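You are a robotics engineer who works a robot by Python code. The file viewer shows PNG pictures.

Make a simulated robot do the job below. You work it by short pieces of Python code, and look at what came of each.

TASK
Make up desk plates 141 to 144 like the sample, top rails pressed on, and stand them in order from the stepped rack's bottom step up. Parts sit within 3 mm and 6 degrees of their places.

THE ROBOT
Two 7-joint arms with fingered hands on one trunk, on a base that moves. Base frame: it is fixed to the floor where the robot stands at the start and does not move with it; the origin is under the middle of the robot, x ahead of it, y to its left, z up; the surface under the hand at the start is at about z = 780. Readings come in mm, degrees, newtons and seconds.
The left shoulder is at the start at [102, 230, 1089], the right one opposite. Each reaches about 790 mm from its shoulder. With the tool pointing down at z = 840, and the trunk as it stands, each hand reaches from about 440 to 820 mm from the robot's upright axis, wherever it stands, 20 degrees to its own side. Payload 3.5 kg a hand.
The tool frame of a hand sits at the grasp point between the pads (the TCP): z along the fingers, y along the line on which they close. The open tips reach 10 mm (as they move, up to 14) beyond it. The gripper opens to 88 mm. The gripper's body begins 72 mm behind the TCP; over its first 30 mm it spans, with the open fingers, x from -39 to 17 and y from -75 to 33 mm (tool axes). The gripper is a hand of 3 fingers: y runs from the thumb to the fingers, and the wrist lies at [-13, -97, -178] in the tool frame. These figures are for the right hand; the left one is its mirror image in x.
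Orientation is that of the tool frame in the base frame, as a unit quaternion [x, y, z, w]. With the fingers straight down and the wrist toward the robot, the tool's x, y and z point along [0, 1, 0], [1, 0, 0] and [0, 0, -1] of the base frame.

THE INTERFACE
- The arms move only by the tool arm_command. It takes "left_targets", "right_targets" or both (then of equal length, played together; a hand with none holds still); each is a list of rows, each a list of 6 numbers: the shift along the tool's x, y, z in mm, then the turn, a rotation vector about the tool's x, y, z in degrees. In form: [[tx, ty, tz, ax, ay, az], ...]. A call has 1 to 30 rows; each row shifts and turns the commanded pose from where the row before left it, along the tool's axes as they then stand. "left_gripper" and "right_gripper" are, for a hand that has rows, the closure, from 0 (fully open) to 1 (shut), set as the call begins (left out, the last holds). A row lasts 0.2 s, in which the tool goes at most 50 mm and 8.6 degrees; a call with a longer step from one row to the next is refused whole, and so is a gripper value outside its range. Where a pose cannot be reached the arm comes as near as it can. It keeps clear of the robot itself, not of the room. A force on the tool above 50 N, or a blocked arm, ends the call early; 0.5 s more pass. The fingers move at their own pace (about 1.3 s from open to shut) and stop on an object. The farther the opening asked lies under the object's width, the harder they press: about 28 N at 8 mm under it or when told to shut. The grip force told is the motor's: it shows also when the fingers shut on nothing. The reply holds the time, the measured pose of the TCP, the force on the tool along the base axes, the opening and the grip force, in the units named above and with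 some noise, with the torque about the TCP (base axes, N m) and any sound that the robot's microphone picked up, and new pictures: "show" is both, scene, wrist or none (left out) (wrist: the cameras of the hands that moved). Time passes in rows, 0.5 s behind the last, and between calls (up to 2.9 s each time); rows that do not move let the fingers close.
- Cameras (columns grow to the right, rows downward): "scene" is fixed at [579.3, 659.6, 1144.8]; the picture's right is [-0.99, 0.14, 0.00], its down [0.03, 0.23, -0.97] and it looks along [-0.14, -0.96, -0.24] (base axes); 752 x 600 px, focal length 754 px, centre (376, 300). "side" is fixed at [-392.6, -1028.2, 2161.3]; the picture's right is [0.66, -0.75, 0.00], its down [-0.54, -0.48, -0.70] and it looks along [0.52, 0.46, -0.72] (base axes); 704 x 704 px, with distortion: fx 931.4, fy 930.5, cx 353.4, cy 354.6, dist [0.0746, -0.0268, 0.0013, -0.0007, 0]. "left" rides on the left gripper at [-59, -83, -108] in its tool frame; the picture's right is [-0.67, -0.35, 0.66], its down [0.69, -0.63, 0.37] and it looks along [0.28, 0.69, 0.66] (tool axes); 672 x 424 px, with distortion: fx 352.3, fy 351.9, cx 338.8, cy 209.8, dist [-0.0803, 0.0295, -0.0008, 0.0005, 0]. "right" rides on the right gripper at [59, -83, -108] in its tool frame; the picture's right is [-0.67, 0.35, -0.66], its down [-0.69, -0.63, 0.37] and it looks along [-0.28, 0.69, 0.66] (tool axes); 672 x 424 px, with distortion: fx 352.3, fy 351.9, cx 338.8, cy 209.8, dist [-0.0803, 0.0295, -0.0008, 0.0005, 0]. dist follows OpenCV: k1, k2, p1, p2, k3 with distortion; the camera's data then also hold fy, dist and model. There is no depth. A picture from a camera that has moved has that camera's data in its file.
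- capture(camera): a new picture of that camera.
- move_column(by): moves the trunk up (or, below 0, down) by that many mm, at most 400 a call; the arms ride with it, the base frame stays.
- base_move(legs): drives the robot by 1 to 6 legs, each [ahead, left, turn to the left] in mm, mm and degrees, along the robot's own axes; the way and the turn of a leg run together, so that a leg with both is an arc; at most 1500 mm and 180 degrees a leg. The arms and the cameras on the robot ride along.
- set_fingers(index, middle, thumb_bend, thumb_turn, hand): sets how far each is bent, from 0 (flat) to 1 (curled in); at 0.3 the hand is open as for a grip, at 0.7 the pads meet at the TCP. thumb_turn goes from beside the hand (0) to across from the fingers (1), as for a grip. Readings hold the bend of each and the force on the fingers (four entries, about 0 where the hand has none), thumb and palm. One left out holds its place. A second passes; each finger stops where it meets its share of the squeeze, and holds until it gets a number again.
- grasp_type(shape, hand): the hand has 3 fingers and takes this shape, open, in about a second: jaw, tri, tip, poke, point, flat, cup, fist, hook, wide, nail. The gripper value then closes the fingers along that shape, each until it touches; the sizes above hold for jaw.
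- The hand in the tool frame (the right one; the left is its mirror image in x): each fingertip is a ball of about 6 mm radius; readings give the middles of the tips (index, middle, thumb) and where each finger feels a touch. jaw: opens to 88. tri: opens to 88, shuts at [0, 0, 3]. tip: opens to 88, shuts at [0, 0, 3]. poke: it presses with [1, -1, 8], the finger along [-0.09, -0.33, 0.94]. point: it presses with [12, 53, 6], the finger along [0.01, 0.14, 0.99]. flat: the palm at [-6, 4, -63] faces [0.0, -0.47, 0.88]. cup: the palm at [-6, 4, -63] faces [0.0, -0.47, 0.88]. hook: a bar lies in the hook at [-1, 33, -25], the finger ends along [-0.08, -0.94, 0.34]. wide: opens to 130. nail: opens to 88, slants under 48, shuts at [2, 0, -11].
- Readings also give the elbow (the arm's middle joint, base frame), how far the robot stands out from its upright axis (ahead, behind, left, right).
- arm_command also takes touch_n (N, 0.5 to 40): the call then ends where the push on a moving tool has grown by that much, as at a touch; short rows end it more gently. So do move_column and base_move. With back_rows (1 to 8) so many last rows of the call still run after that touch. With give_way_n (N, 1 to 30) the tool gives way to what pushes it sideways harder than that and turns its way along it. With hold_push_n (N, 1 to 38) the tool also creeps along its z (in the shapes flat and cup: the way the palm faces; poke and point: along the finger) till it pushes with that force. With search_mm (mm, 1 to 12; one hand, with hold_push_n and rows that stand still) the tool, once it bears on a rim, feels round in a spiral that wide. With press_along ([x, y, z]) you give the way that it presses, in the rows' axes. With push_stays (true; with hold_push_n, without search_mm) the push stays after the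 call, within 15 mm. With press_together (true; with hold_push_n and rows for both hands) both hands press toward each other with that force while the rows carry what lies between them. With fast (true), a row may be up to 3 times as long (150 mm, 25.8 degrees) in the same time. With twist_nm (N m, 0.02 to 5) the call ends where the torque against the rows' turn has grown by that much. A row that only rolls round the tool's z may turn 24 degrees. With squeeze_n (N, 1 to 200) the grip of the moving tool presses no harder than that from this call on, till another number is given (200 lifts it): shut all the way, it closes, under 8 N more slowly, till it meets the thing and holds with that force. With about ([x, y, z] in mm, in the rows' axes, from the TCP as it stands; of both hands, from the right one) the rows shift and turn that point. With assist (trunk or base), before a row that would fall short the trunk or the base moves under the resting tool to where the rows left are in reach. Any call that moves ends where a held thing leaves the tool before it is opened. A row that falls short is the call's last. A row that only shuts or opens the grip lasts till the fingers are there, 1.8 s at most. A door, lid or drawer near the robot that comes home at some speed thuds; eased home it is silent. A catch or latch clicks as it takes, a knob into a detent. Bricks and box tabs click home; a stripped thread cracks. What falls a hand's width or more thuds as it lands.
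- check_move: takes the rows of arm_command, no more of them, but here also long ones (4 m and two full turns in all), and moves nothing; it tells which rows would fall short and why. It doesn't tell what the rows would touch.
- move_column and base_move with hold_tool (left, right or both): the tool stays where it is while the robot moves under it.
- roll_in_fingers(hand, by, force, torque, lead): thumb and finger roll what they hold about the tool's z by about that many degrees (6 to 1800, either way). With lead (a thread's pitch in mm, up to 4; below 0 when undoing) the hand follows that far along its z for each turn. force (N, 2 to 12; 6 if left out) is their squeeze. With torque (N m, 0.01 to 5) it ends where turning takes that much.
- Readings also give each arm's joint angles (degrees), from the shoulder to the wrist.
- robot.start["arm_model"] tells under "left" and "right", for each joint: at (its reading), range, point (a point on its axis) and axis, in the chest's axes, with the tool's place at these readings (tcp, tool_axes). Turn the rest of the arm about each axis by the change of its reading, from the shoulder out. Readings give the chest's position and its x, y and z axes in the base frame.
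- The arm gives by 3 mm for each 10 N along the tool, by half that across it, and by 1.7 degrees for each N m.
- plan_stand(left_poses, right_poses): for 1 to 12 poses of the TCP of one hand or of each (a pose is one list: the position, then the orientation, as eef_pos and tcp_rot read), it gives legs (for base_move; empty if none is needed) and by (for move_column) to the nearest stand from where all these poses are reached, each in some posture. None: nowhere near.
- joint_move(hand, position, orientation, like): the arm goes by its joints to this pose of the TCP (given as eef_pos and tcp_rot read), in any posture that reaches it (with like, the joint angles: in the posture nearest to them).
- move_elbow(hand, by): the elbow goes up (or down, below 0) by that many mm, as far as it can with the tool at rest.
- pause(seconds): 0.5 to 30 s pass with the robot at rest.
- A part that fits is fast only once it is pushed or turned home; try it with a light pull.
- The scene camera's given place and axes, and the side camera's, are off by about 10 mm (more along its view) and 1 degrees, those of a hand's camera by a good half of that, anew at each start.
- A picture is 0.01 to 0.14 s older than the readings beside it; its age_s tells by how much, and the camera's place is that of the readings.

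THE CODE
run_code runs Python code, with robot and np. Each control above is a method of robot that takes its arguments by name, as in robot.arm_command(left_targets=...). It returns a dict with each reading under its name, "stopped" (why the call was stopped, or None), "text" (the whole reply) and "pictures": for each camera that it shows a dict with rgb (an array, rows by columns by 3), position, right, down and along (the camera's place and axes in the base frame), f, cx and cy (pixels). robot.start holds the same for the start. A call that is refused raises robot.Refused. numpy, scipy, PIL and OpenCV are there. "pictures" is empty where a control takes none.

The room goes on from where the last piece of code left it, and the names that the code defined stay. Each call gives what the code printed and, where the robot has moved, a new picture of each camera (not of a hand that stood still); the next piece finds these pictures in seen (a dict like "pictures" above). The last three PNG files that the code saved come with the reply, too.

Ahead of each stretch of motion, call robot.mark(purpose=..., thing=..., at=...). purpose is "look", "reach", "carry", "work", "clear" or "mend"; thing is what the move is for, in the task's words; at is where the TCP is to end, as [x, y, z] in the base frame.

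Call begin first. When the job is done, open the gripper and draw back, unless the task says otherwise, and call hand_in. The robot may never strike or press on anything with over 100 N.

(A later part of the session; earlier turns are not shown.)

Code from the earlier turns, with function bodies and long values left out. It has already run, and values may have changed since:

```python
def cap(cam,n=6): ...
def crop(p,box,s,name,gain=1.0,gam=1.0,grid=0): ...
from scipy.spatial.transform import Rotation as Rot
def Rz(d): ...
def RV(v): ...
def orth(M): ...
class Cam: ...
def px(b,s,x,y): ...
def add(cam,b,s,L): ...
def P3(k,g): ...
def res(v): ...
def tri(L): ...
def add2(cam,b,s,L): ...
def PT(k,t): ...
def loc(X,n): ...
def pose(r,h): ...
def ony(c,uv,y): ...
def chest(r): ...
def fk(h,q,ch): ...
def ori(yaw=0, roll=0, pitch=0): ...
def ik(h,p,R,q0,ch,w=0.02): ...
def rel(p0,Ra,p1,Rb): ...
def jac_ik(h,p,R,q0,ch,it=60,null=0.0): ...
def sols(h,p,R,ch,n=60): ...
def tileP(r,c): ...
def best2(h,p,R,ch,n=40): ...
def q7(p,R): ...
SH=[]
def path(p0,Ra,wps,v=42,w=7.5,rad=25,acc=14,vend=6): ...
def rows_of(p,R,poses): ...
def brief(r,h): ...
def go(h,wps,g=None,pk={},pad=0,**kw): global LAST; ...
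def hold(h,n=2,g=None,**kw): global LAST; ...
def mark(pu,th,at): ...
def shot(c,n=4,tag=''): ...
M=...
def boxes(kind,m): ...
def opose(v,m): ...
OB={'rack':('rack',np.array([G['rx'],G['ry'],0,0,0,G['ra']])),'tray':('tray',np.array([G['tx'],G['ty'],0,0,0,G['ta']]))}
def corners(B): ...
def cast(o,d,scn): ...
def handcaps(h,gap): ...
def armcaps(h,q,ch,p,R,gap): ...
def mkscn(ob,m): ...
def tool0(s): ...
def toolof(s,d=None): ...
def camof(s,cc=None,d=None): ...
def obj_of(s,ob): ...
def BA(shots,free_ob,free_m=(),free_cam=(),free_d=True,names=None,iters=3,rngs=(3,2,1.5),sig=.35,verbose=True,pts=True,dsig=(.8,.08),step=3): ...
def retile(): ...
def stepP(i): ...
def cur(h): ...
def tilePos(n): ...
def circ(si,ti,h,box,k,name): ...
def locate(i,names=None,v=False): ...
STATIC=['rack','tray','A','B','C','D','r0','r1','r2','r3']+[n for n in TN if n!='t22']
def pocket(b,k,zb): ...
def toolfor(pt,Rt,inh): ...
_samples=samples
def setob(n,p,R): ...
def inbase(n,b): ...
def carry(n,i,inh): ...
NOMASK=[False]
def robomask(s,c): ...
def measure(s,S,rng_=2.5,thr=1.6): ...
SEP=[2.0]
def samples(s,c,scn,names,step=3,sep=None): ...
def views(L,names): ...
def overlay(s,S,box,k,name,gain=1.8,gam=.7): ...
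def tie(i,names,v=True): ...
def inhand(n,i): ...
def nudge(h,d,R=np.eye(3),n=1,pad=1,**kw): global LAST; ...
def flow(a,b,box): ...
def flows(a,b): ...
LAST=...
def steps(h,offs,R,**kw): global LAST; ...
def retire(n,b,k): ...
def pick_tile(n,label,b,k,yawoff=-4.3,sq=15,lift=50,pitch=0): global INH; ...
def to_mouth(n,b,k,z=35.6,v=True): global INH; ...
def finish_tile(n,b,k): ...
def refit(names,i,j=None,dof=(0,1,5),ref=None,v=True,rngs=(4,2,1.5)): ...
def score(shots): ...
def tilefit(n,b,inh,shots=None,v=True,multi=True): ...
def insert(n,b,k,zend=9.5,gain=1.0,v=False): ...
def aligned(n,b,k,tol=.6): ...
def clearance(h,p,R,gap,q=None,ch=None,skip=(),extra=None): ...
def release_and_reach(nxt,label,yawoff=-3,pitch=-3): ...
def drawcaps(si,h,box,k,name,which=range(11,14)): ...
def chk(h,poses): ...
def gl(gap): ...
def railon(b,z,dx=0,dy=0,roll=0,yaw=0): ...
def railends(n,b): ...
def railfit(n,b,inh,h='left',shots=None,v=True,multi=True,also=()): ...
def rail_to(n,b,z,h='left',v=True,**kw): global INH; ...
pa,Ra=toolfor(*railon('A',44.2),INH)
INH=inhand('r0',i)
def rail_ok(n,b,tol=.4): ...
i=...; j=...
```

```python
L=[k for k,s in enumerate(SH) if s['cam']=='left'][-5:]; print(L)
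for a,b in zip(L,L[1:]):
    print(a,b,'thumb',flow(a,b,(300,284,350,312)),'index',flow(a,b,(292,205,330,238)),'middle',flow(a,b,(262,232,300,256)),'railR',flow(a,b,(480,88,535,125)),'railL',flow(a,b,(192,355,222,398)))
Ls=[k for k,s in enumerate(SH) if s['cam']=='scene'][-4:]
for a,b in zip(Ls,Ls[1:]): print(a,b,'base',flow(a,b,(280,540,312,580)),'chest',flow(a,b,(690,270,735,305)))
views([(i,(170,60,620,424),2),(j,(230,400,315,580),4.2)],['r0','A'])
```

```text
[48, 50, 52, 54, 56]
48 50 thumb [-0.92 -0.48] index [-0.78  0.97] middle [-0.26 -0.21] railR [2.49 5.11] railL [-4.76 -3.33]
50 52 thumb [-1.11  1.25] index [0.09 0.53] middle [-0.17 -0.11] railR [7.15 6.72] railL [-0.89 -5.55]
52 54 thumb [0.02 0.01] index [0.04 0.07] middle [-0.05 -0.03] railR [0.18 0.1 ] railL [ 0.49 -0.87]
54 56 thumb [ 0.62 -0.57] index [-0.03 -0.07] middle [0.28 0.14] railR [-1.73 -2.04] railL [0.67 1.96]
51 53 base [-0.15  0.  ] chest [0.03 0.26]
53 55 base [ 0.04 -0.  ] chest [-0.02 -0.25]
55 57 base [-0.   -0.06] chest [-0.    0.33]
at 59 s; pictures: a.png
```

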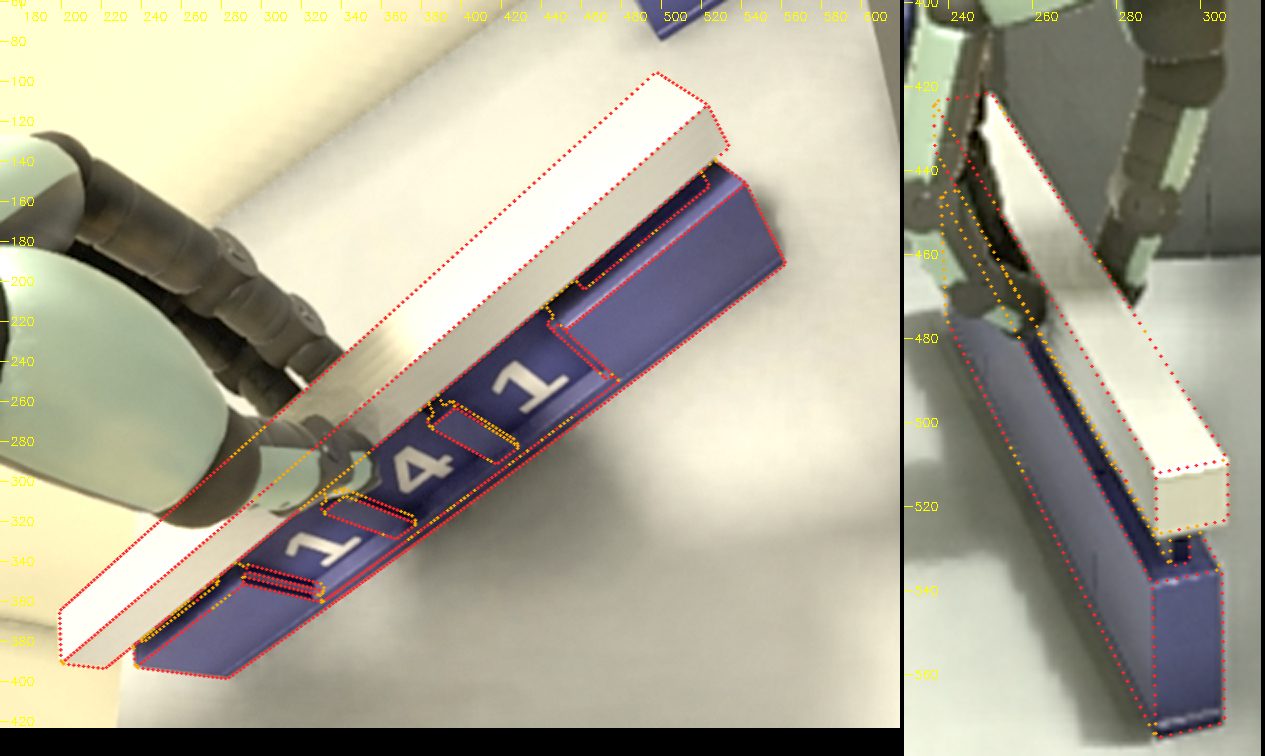

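```python
def rail_down(n,b,h='left',zs=None,touch=3,**kw):
    global LAST
    z0=inbase(n,b)[0][2]; p,R=cur(h)
    zs=zs or [z0,43.7,43,42.3,41.6,40.9,40.1,39,38,37,36,35,34,33,32]
    rows=rows_of(p,R,[toolfor(*railon(b,min(z,z0),**kw),INH) for z in zs])
    LAST=robot.arm_command(**{h+'_targets':rows},touch_n=touch); brief(LAST,h)
mark('work','top rail',toolfor(*railon('A',33.5),INH)[0])
rail_down('r0','A')
i,j=railfit('r0','A',INH,multi=False); INH=inhand('r0',i)
```

```text
l t 62.2 p [577.3   3.4 826.7] ypr [15.   -1.64 -3.14] F [-0.6, -0.6, 1.2] gap 5.0 grip 9.3 q [105  32 -93  95  81 -95 139] STOP:stopped in row 15 (left hand): the force on the tool changed by as much as was asked; the commanded pose now lies on the row's line, as far along as the tool got
   > left_touch: [[-4.2, 7.4, 4.6], [9.0, 6.3, 3.1], [0.6, -7.2, 2.8]]
   > left joints allow a turn about the tool's z of: [70.0, -50.0]
   > stopped in row 15 (left hand): the force on the tool changed by as much as was asked; the commanded pose now lies on the row's line, as far along as the tool got
predicted L [ 0.29 -0.22 35.06] R [ 0.48 -0.22 35.66] mid [ 0.38 -0.22 35.36] rot [-0.23  0.23  0.07]
fitted 383 L [ 0.17 -0.28 35.62] R [ 0.61 -0.27 35.33] mid [ 0.39 -0.27 35.47] rot [0.11 0.92 0.17]
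at 62 s; pictures: scene, left, side, a.png
```

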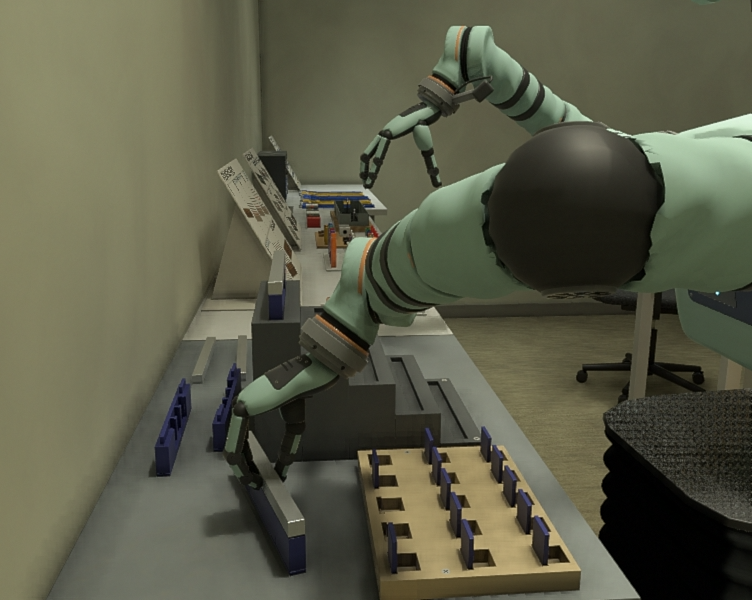

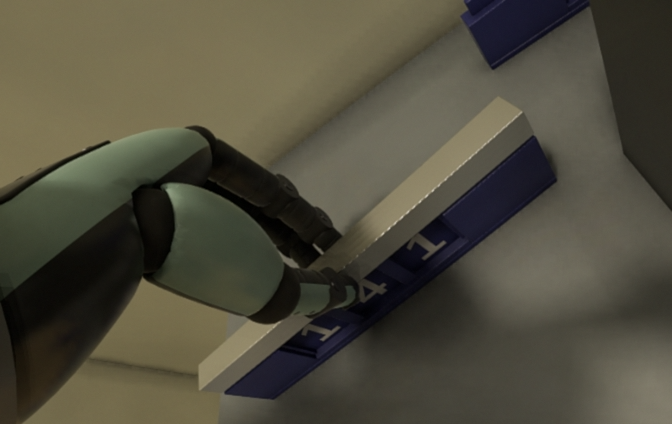

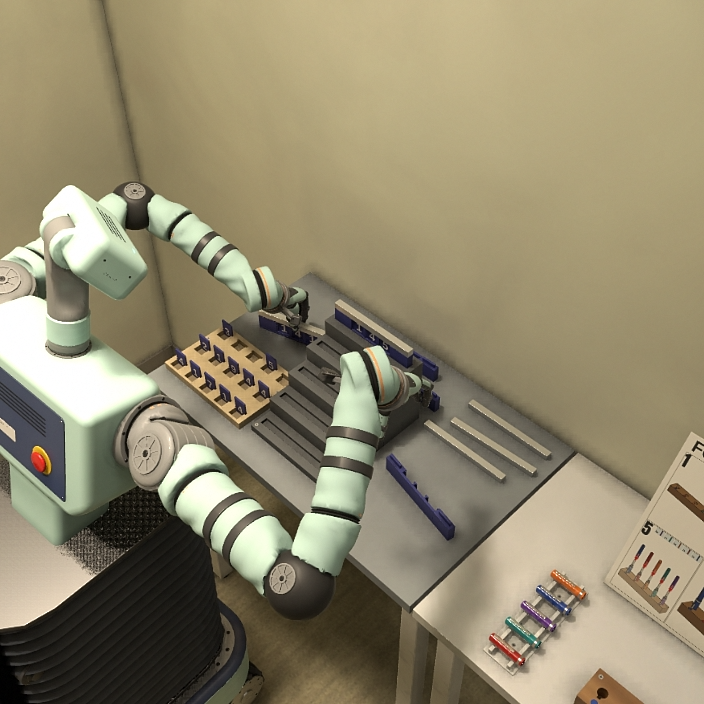

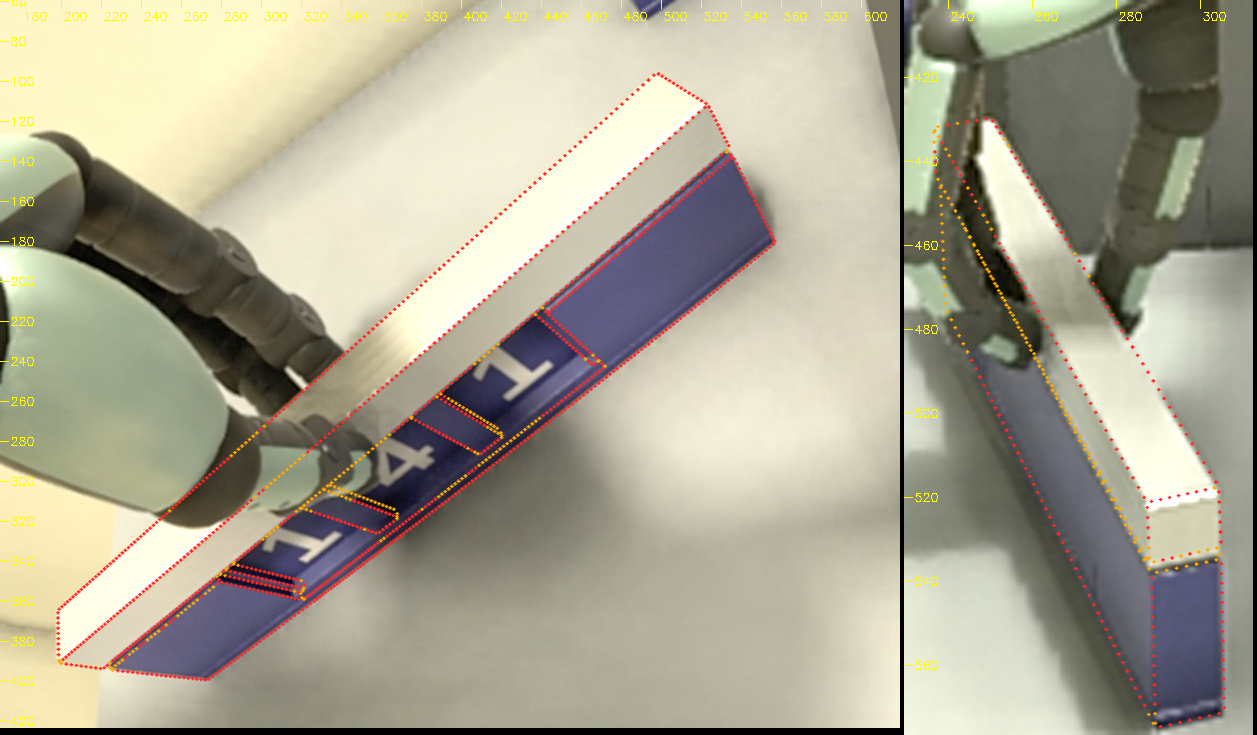

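```python
steps('left',[[0,0,-z] for z in np.arange(.7,7.1,.7)]+[[0,0,-7]]*2,np.eye(3),touch_n=12)
print(LAST['left_fingertips'],LAST['left_finger forces'])
i,j=railfit('r0','A',INH,multi=False); print(inhand('r0',i)[0],INH[0])
```

```text
l t 64.8 p [576.8   3.1 824.5] ypr [14.91 -1.64 -3.14] F [-0.5, 0.3, 10.6] gap 5.0 grip 10.3 q [104  32 -93  95  80 -95 139] 
   > left_mean force: [0.09, 0.75, 10.44]
   > left_touch: [[-4.7, 6.9, 3.8], [9.8, 6.4, 3.1], [0.7, -7.2, 3.0]]
   > right_mean force: [-0.38, -0.19, -0.1]
   > left joints allow a turn about the tool's z of: [70.0, -50.0]
   > heard: snap
[[-5.1, 10.2, 4.0], [9.1, 10.8, 2.9], [1.8, -10.9, 3.4]] [8.1, 4.0, 0.0, 0.0, 12.6, 0.0]
predicted L [-0.21 -0.2  33.03] R [ 0.3  -0.19 32.6 ] mid [ 0.04 -0.2  32.81] rot [0.17 0.69 0.2 ]
fitted 323 L [-0.38 -0.02 34.54] R [ 0.02 -0.02 34.14] mid [-0.18 -0.02 34.34] rot [0.15 0.88 0.16]
[ 2.24  0.06 10.59] [ 2.11  0.2  12.13]
at 65 s; pictures: scene, side, a.png
```

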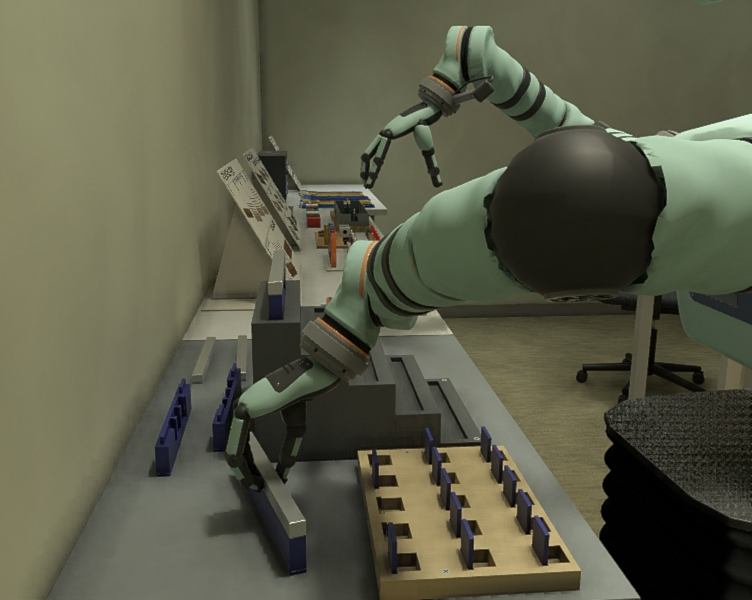

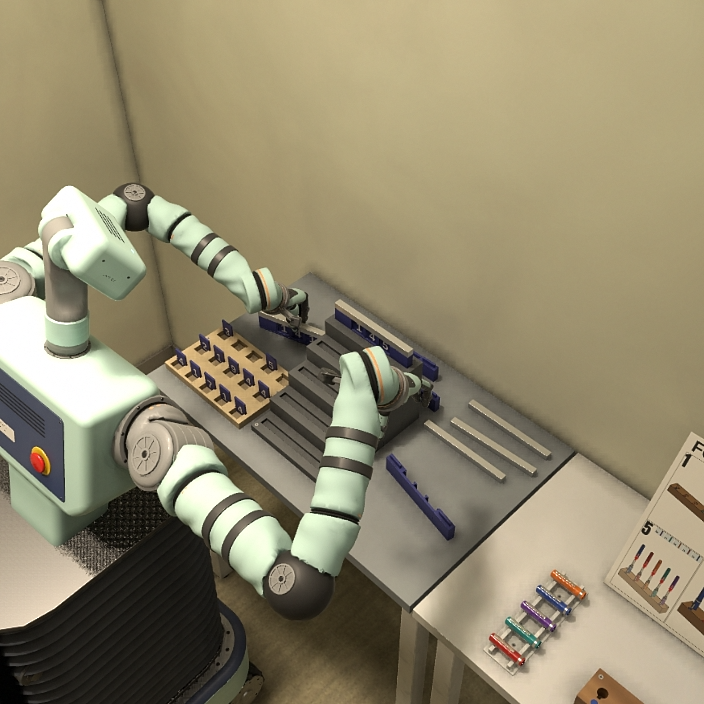

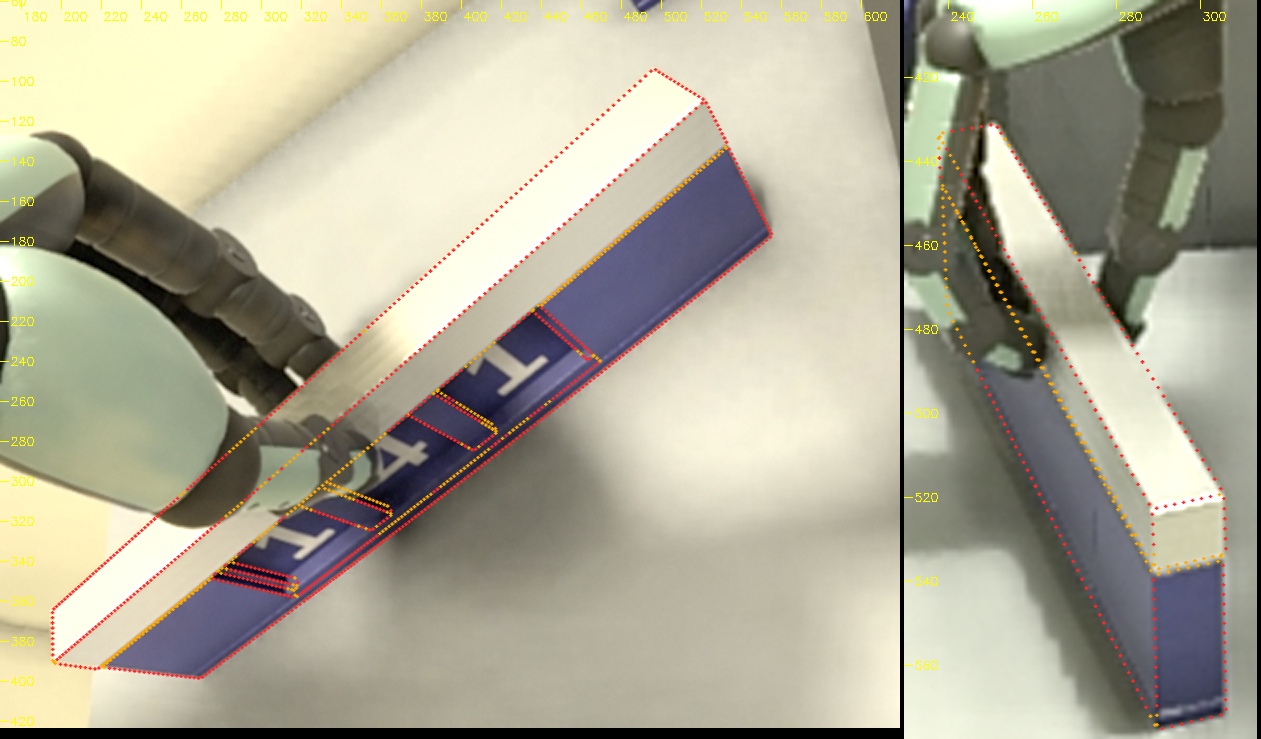

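```python
INH=inhand('r0',i)
mark('work','top rail',cur('left')[0]+[0,0,8])
steps('left',[[0,0,z] for z in (2,4,6,8,10,12,12,12,12)],np.eye(3))
i=shot('left'); j=shot('scene'); STATIC.remove('A')
# the whole plate as one rigid thing
_boxes=boxes
def boxes(kind,m):
    if kind!='plate': return _boxes(kind,m)
    B=_boxes('base',m); t=[[[-m['tt']/2,k*m['pp']-m['tw']/2,m['fz']],[m['tt']/2,k*m['pp']+m['tw']/2,m['hH']]] for k in(-1,0,1)]
    return np.vstack([np.delete(B,[4,5],0),t,[[[-m['rW']/2,-m['rL']/2,m['hH']],[m['rW']/2,m['rL']/2,m['hH']+.7+m['rH']]]]])
c=camof(SH[j]); locate(i,['B','rack','C']); carry('r0',i,INH)
OB['A'][1][2]=OB['r0'][1][2]-34.2
refit(['r0','A'],i,j,dof=range(6),ref=['B','rack','C'],rngs=(5,3,2,1.5)); print(railends('r0','A'))
views([(i,(170,60,620,424),2),(j,(230,400,315,580),4.2)],['r0','A'])
```

```text
l t 66.7 p [575.5   1.9 831.1] ypr [14.91 -1.71 -3.05] F [-0.7, 0.1, -1.5] gap 4.7 grip 10.1 q [105  32 -93  95  82 -96 139] 
   > left_mean force: [0.01, -0.41, -1.48]
   > left_touch: [[-4.2, 7.4, 4.2], [9.6, 6.6, 2.8], [0.6, -7.0, 2.6]]
   > right_mean force: [-0.05, 0.02, 0.0]
   > left joints allow a turn about the tool's z of: [170.0, -50.0]
r0 [576.63   3.54  40.04   0.12   0.45  13.44]
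A [577.43   3.7    5.41  -0.02  -0.62  13.35]
L [-0.55  0.02 34.82] R [-0.32  0.02 34.46] mid [-0.44  0.02 34.64] rot [0.14 1.07 0.09]
at 67 s; pictures: scene, left, side, a.png
```

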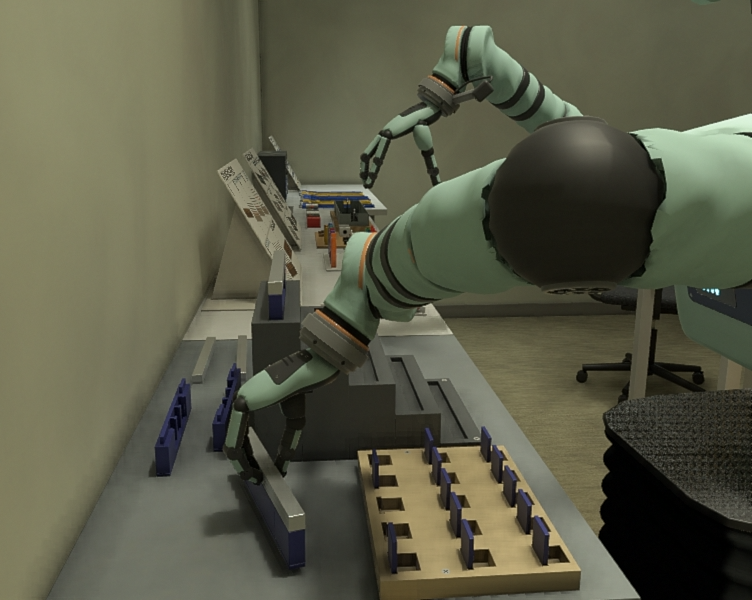

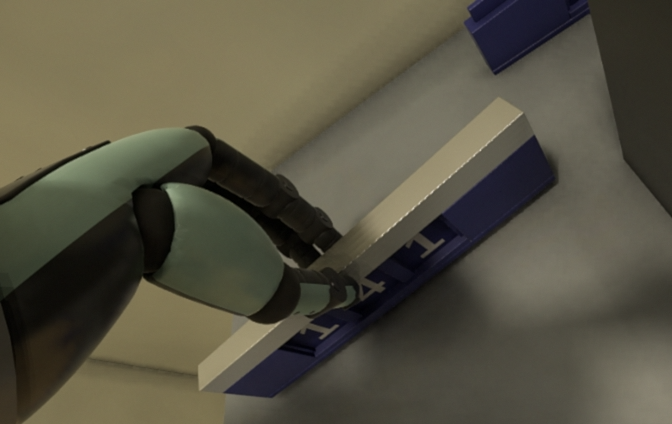

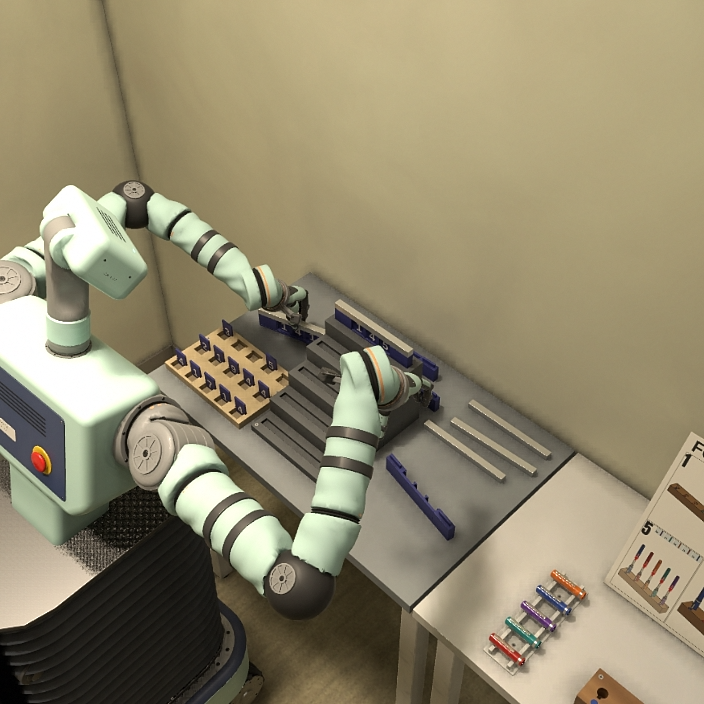

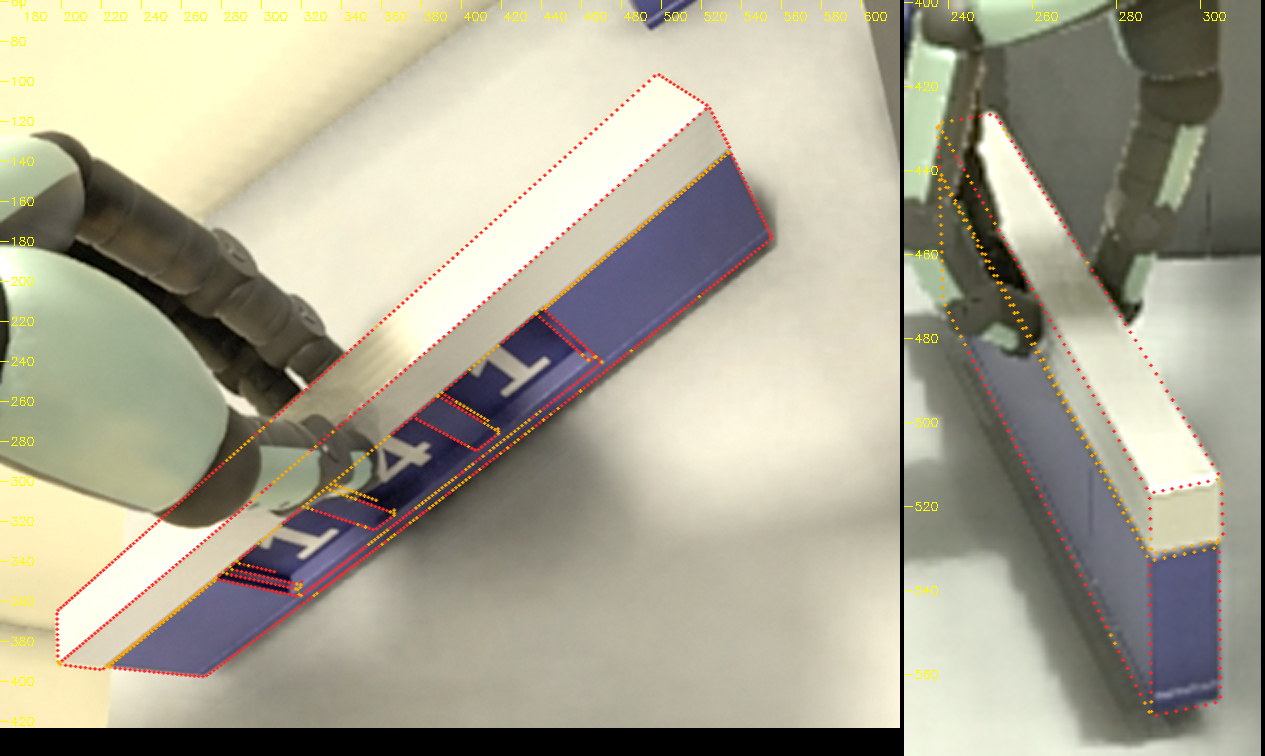

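```python
def boxes(kind,m):
    if kind=='railtop': return np.array([[[-m['rW']/2,-m['rL']/2,m['hH']+.02],[m['rW']/2,m['rL']/2,34.2+m['rH']]]])
    if kind=='fullbase':
        B=_boxes('base',m); t=[[[-m['tt']/2,k*m['pp']-m['tw']/2,m['fz']],[m['tt']/2,k*m['pp']+m['tw']/2,m['hH']]] for k in(-1,0,1)]
        return np.vstack([np.delete(B,[4,5],0),t])
    return _boxes(kind,m)
def samples(s,c,scn,names,step=3,sep=None):
    S=_samples(s,c,scn,names,step,SEP[0])
    if S is None: return S
    kinds=np.array([OB[n][0] in('base','tile','fullbase') for n,*_ in scn]+[False])
    S['ba']=kinds[np.where(S['ia']<0,-1,S['ia']//3)]; S['bb']=kinds[np.where(S['ib']<0,-1,S['ib']//3)]; return S
def setob(n,p,R):
    e=Rot.from_matrix(R).as_euler('ZYX',degrees=True); rv=Rot.from_matrix(Rz(-e[0])@R).as_rotvec(degrees=True)
    OB[n][1][:]=[p[0],p[1],p[2]-M['zt'],rv[0],rv[1],e[0]+rv[2]]
def join(b,r,tiles):
    for t in tiles: OB.pop(t,None)
    OB.pop(r); v=OB[b][1]; OB[b]=('fullbase',v); OB['r'+b]=('railtop',v)
join('A','r0',['t20','t22','t23']); v=OB['S'][1]; OB['S']=('fullbase',v); OB['rS']=('railtop',v)
BA([i,j],{'A':list(range(6))},free_d=False,names=['A','rA'],pts=False,rngs=(1.5,1.2),iters=2,step=2)
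INH=inhand('A',i)
def onstep(k,z):
    return stepP(k)+[0,0,z],Rz(OB['rack'][1][5])
def heldclear(n,inh,p,R,skip):
    B=boxes(OB[n][0],M); lo,hi=B[:,0].min(0),B[:,1].max(0)
    X=np.array([[x,y,z] for x in (lo[0],hi[0]) for y in np.linspace(lo[1],hi[1],13) for z in (lo[2],hi[2])])@(R@inh[1]).T+p+R@inh[0]; out=[]
    for nm,B,po,Ro in mkscn({k:v for k,v in OB.items() if k not in skip},M):
        L=(X-po)@Ro; out.append((round(float(np.linalg.norm(np.maximum(np.maximum(B[:,0][:,None]-L,L-B[:,1][:,None]),0),axis=-1).min()),1),nm))
    return min(out)
def dry(h,wps,pk={},held=None,gap=15,skip=(),every=1,ch=None,start=None):
    p,R=start or cur(h); P_=path(p,R,wps,**pk); q=LAST[h+'_joint angles']; worst=(1e9,); wh=(1e9,)
    for k,(a,b) in enumerate(P_):
        c,q,e=clearance(h,a,b,gap,q,ch,skip=skip); c=[x for x in c if x[1]!='table' or x[0]<0]
        if c[0][0]<worst[0]: worst=c[0]+(k,)
        if held and 1<k<len(P_)-2: 
            x=heldclear(held,INH,a,b,skip)
            if x[0]<wh[0]: wh=x+(k,)
    print('rows',len(P_),'arm',worst,'held',wh,'end q',q,e)
    if start is None: print(robot.check_move(**{h+'_targets':rows_of(p,R,P_)[:30]})['text'].split('\n')[0])
p,R=cur('left'); pa,Ra=toolfor(*onstep(0,10),INH); print(pa)
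W1=[(p+[0,0,45],R),(p+[-40,3,85],R),([430,-25,p[2]+90],Ra),([362,-150,p[2]+78],Ra),(pa+[0,0,30],Ra),(pa,Ra)]; K1=dict(v=32,w=5,acc=8,rad=18,vend=4)
dry('left',W1,K1,'A',skip=['A','rA'])
```

```text
62 left 590 med|e| 0.29 [ 0.48  0.05 -0.55  0.01  0.02  0.05]
63 scene 181 med|e| 0.34 
A [577.32   3.69   5.72   0.07  -0.5   13.36]
[ 356.68 -208.41  849.55]
rows 18 arm (14.4, 'rack', 0, 17) held (6.7, 'rack', 6) end q [130  -4 -95  92 100 -96 157] 0.0
every row is in reach
at 67 s; pictures: scene, side
```

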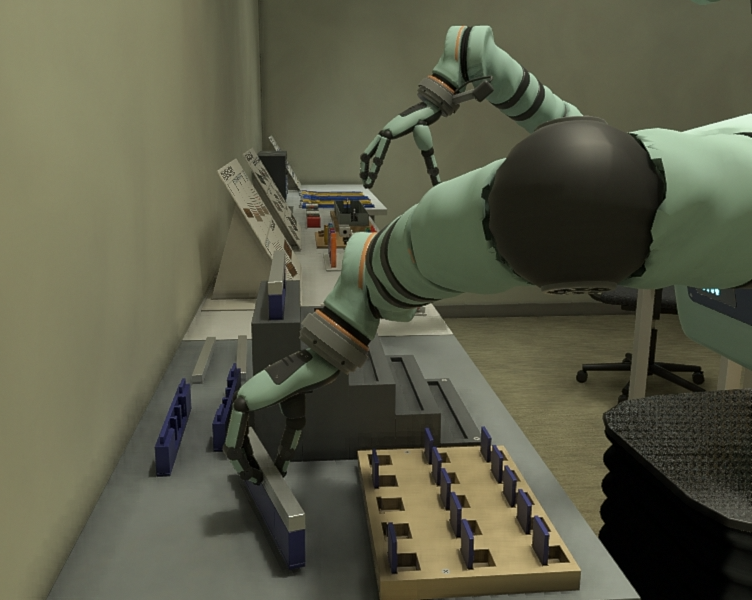

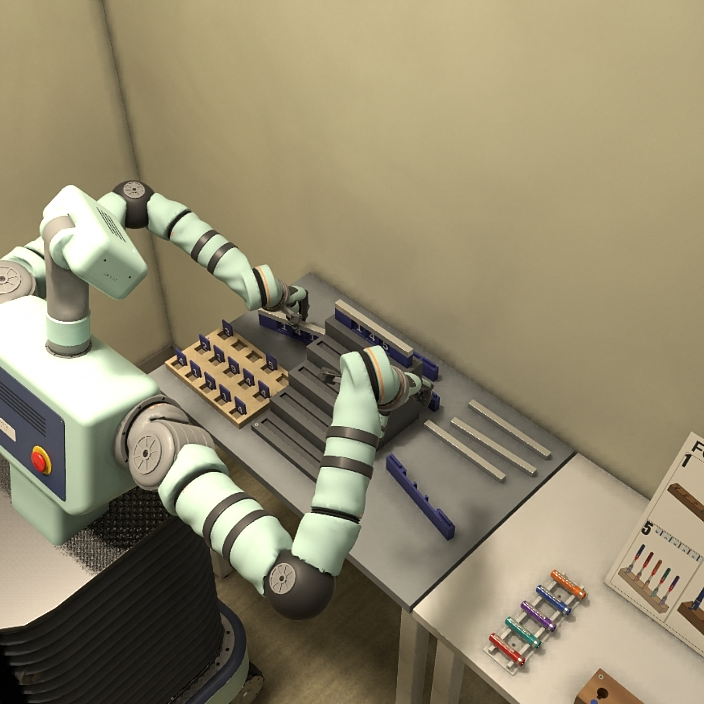

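```python
def platefit(b,k,inh,h='left',shots=None,v=True,multi=True):
    i,j=shots or (shot(h),shot('scene')); r='r'+b
    SEP[0]=2.0; NOMASK[0]=False
    carry(b,i,inh); locate(i,[n for n in STATIC]); carry(b,i,inh); tie(j,['rack'],False)
    def rep():
        p,R=onstep(k,0); pt,Rt=opose(OB[b][1],M)
        return 'L %s R %s rot %s'%((pt+Rt@[0,94,0]-p)@R-[0,94,0],(pt+Rt@[0,-94,0]-p)@R+[0,94,0],Rot.from_matrix(R.T@Rt).as_rotvec(degrees=True))
    print('predicted',rep()); v0=OB[b][1].copy(); out=[]
    for d in ([[0,0,0],[0,0,1.5],[0,0,-1.5],[1.5,0,0],[-1.5,0,0],[0,2,0],[0,-2,0]] if multi else [[0,0,0]]):
        OB[b][1][:]=v0+np.r_[0,0,0,d]
        BA([i,j],{b:[0,1,2,3,4,5]},free_d=False,names=[b,r],pts=False,rngs=(6,4,2,1.5,1.2),iters=5,step=2.5,verbose=False)
        out.append((score([i,j]),OB[b][1].copy()))
    out.sort(key=lambda x:-x[0])
    for sc,vv in out[1::-1]: OB[b][1][:]=vv; print('fitted %.0f'%sc,rep())
    u,w=camof(SH[j]).proj(stepP(k)).astype(int)
    if v: views([(i,(170,60,620,424) if h=='left' else (52,60,502,424),2),(j,(u-40,w-90,u+45,w+40),5.5)],[b,r,'rack'])
    return i,j
W1=[(p+[0,4,40],R),(p+[-45,22,88],R),([420,0,p[2]+92],Ra),([360,-140,p[2]+80],Ra),(pa+[0,0,30],Ra),(pa,Ra)]
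dry('left',W1,K1,'A',skip=['A','rA'])
mark('carry','desk plate 141',pa-[0,0,16.5])
go('left',W1,pk=K1,pad=2)
i,j=platefit('A',0,INH); INH=inhand('A',i)
```

```text
rows 19 arm (14.4, 'rack', 0, 18) held (18.2, 'rack', 16) end q [131  -4 -95  92 100 -95 157] 0.0
every row is in reach
l t 71.3 p [ 355.2 -208.2  848.8] ypr [-1.57 -1.18 -2.69] F [0.2, -0.8, -1.1] gap 4.7 grip 9.9 q [ 113   -4  -84   93   96 -119  161] 
   > left_mean force: [-0.16, 0.19, -1.51]
   > left_touch: [[-4.1, 6.7, 4.0], [9.6, 7.3, 3.3], [0.4, -7.0, 3.5]]
   > right_mean force: [0.13, 0.55, 0.01]
   > left joints allow a turn about the tool's z of: [170.0, 0.0]
predicted L [-1.29 -0.87  9.37] R [-1.19 -0.87  8.36] rot [ 0.31 -0.08  0.03]
fitted 452 L [-0.75 -1.11  9.27] R [-1.11 -1.1   8.06] rot [ 0.37 -0.24 -0.11]
fitted 452 L [-0.75 -1.11  9.27] R [-1.11 -1.1   8.06] rot [ 0.37 -0.24 -0.11]
at 71 s; pictures: scene, left, side, a.png
```

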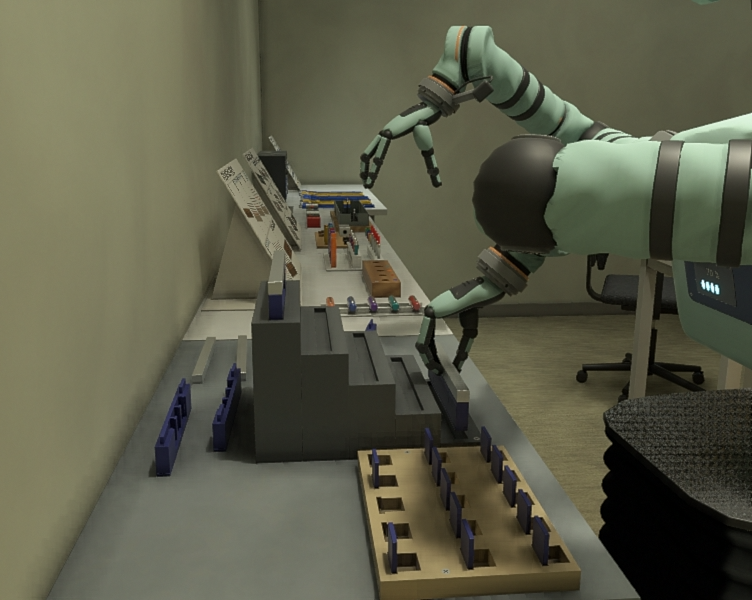

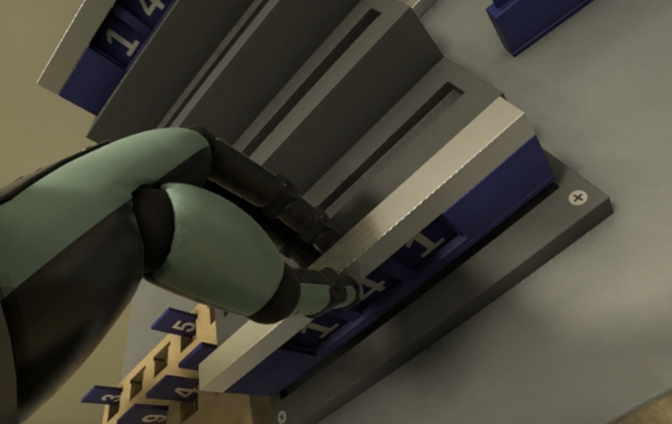

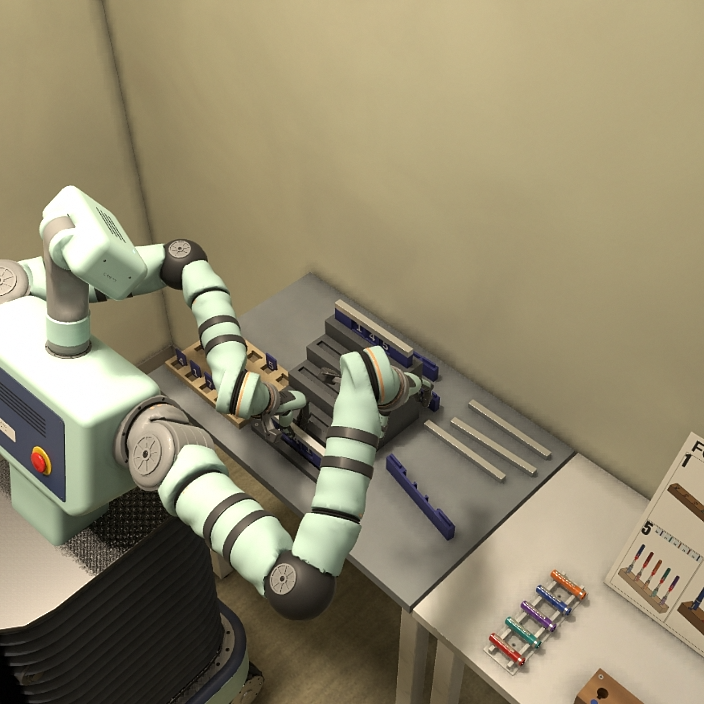

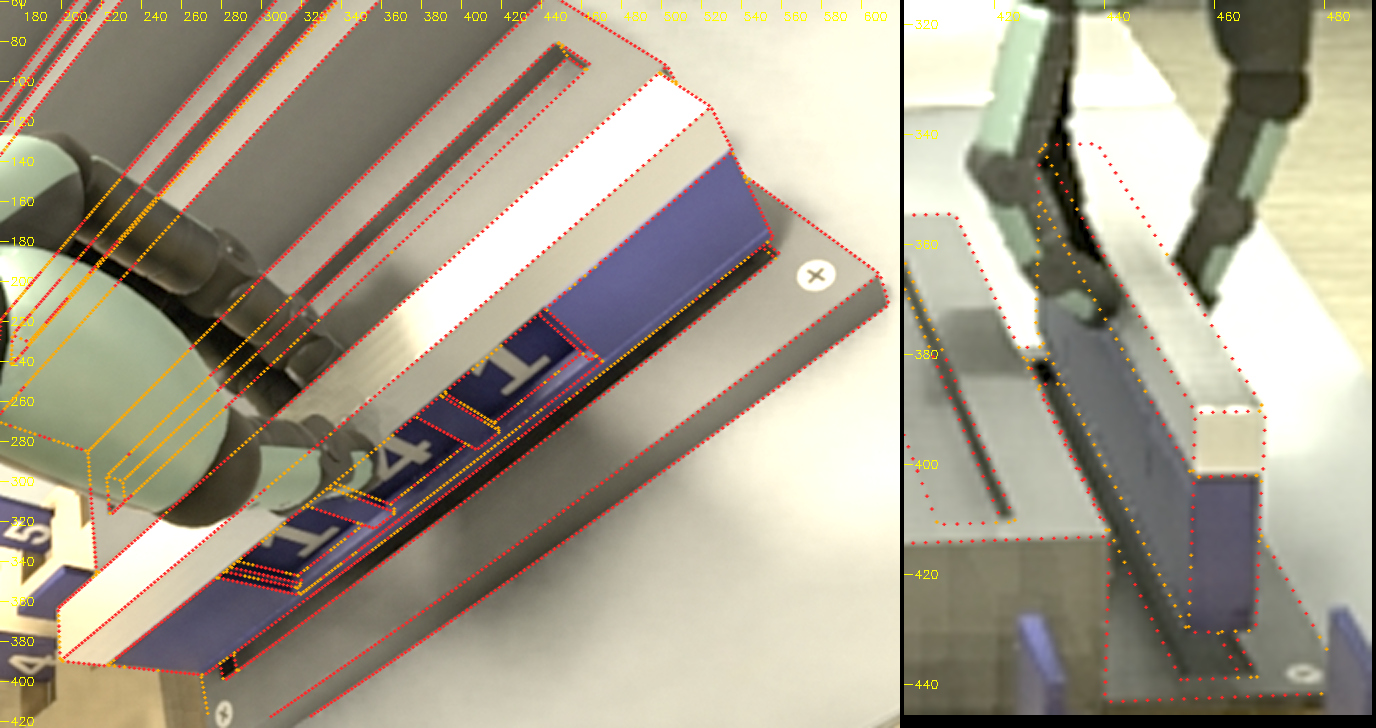

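```python
def plate_in(b,k,h='left'):
    global INH,LAST
    p1,Ra=toolfor(*onstep(k,6),INH); pa,Ra=toolfor(*onstep(k,2.5),INH)
    go(h,[(p1,Ra),(pa,Ra)],pk=dict(v=4,w=1.5,vend=2,rad=1),pad=1)
    i,j=platefit(b,k,INH,h,v=False,multi=False); INH=inhand(b,i)
    p,R=onstep(k,0); pt,Rt=opose(OB[b][1],M); d=(pt-p)@R; a=Rot.from_matrix(R.T@Rt).as_rotvec(degrees=True)
    if abs(d[0])+1.64*abs(a[2])>2.2 or abs(d[1])>1.5: print('not aligned'); return
    plate_down(b,k,d[2],h)
def plate_down(b,k,z0,h='left'):
    global INH,LAST
    p,R=cur(h); rows=rows_of(p,R,[toolfor(*onstep(k,min(z,z0)),INH) for z in (1.8,1,.2,-.6,-1.5,-2.6,-3.8,-5,-6,-7,-7.8,-8.6)])
    LAST=robot.arm_command(**{h+'_targets':rows},touch_n=2.5); brief(LAST,h)
    i,j=platefit(b,k,INH,h,multi=False); INH=inhand(b,i)
plate_in('A',0)
```

```text
l t 72.2 p [ 358.6 -206.1  843.1] ypr [-1.5  -1.83 -2.37] F [0.9, 0.4, -1.3] gap 4.7 grip 10.0 q [ 113   -3  -85   93   95 -117  160] 
   > left_touch: [[-3.4, 7.1, 3.3], [10.0, 7.1, 2.6], [1.5, -6.7, 2.5]]
   > left joints allow a turn about the tool's z of: [170.0, 0.0]
predicted L [0.86 0.03 2.02] R [0.53 0.03 2.27] rot [-0.08 -0.15 -0.1 ]
fitted 443 L [1.04 0.15 2.36] R [0.49 0.15 2.29] rot [ 0.02 -0.35 -0.17]
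l t 75.3 p [ 357.8 -207.3  835.5] ypr [-1.4  -1.68 -1.72] F [-0.3, 0.1, 0.3] gap 4.7 grip 9.8 q [ 113   -4  -87   93   94 -114  160] STOP:stopped in row 12 (left hand): the force on the tool changed by as much as was asked; the commanded pose now lies on the row's line, as far along as the tool got
   > left_touch: [[-4.0, 7.0, 4.0], [10.6, 5.9, 3.0], [1.5, -7.2, 3.0]]
   > left joints allow a turn about the tool's z of: [170.0, 0.0]
   > stopped in row 12 (left hand): the force on the tool changed by as much as was asked; the commanded pose now lies on the row's line, as far along as the tool got
predicted L [ 0.81 -0.18 -5.76] R [ 0.29 -0.18 -6.18] rot [ 0.13  0.22 -0.16]
fitted 345 L [ 0.78 -0.27 -5.6 ] R [ 0.32 -0.27 -5.91] rot [ 0.09  0.13 -0.14]
at 75 s; pictures: scene, left, side, a.png
```

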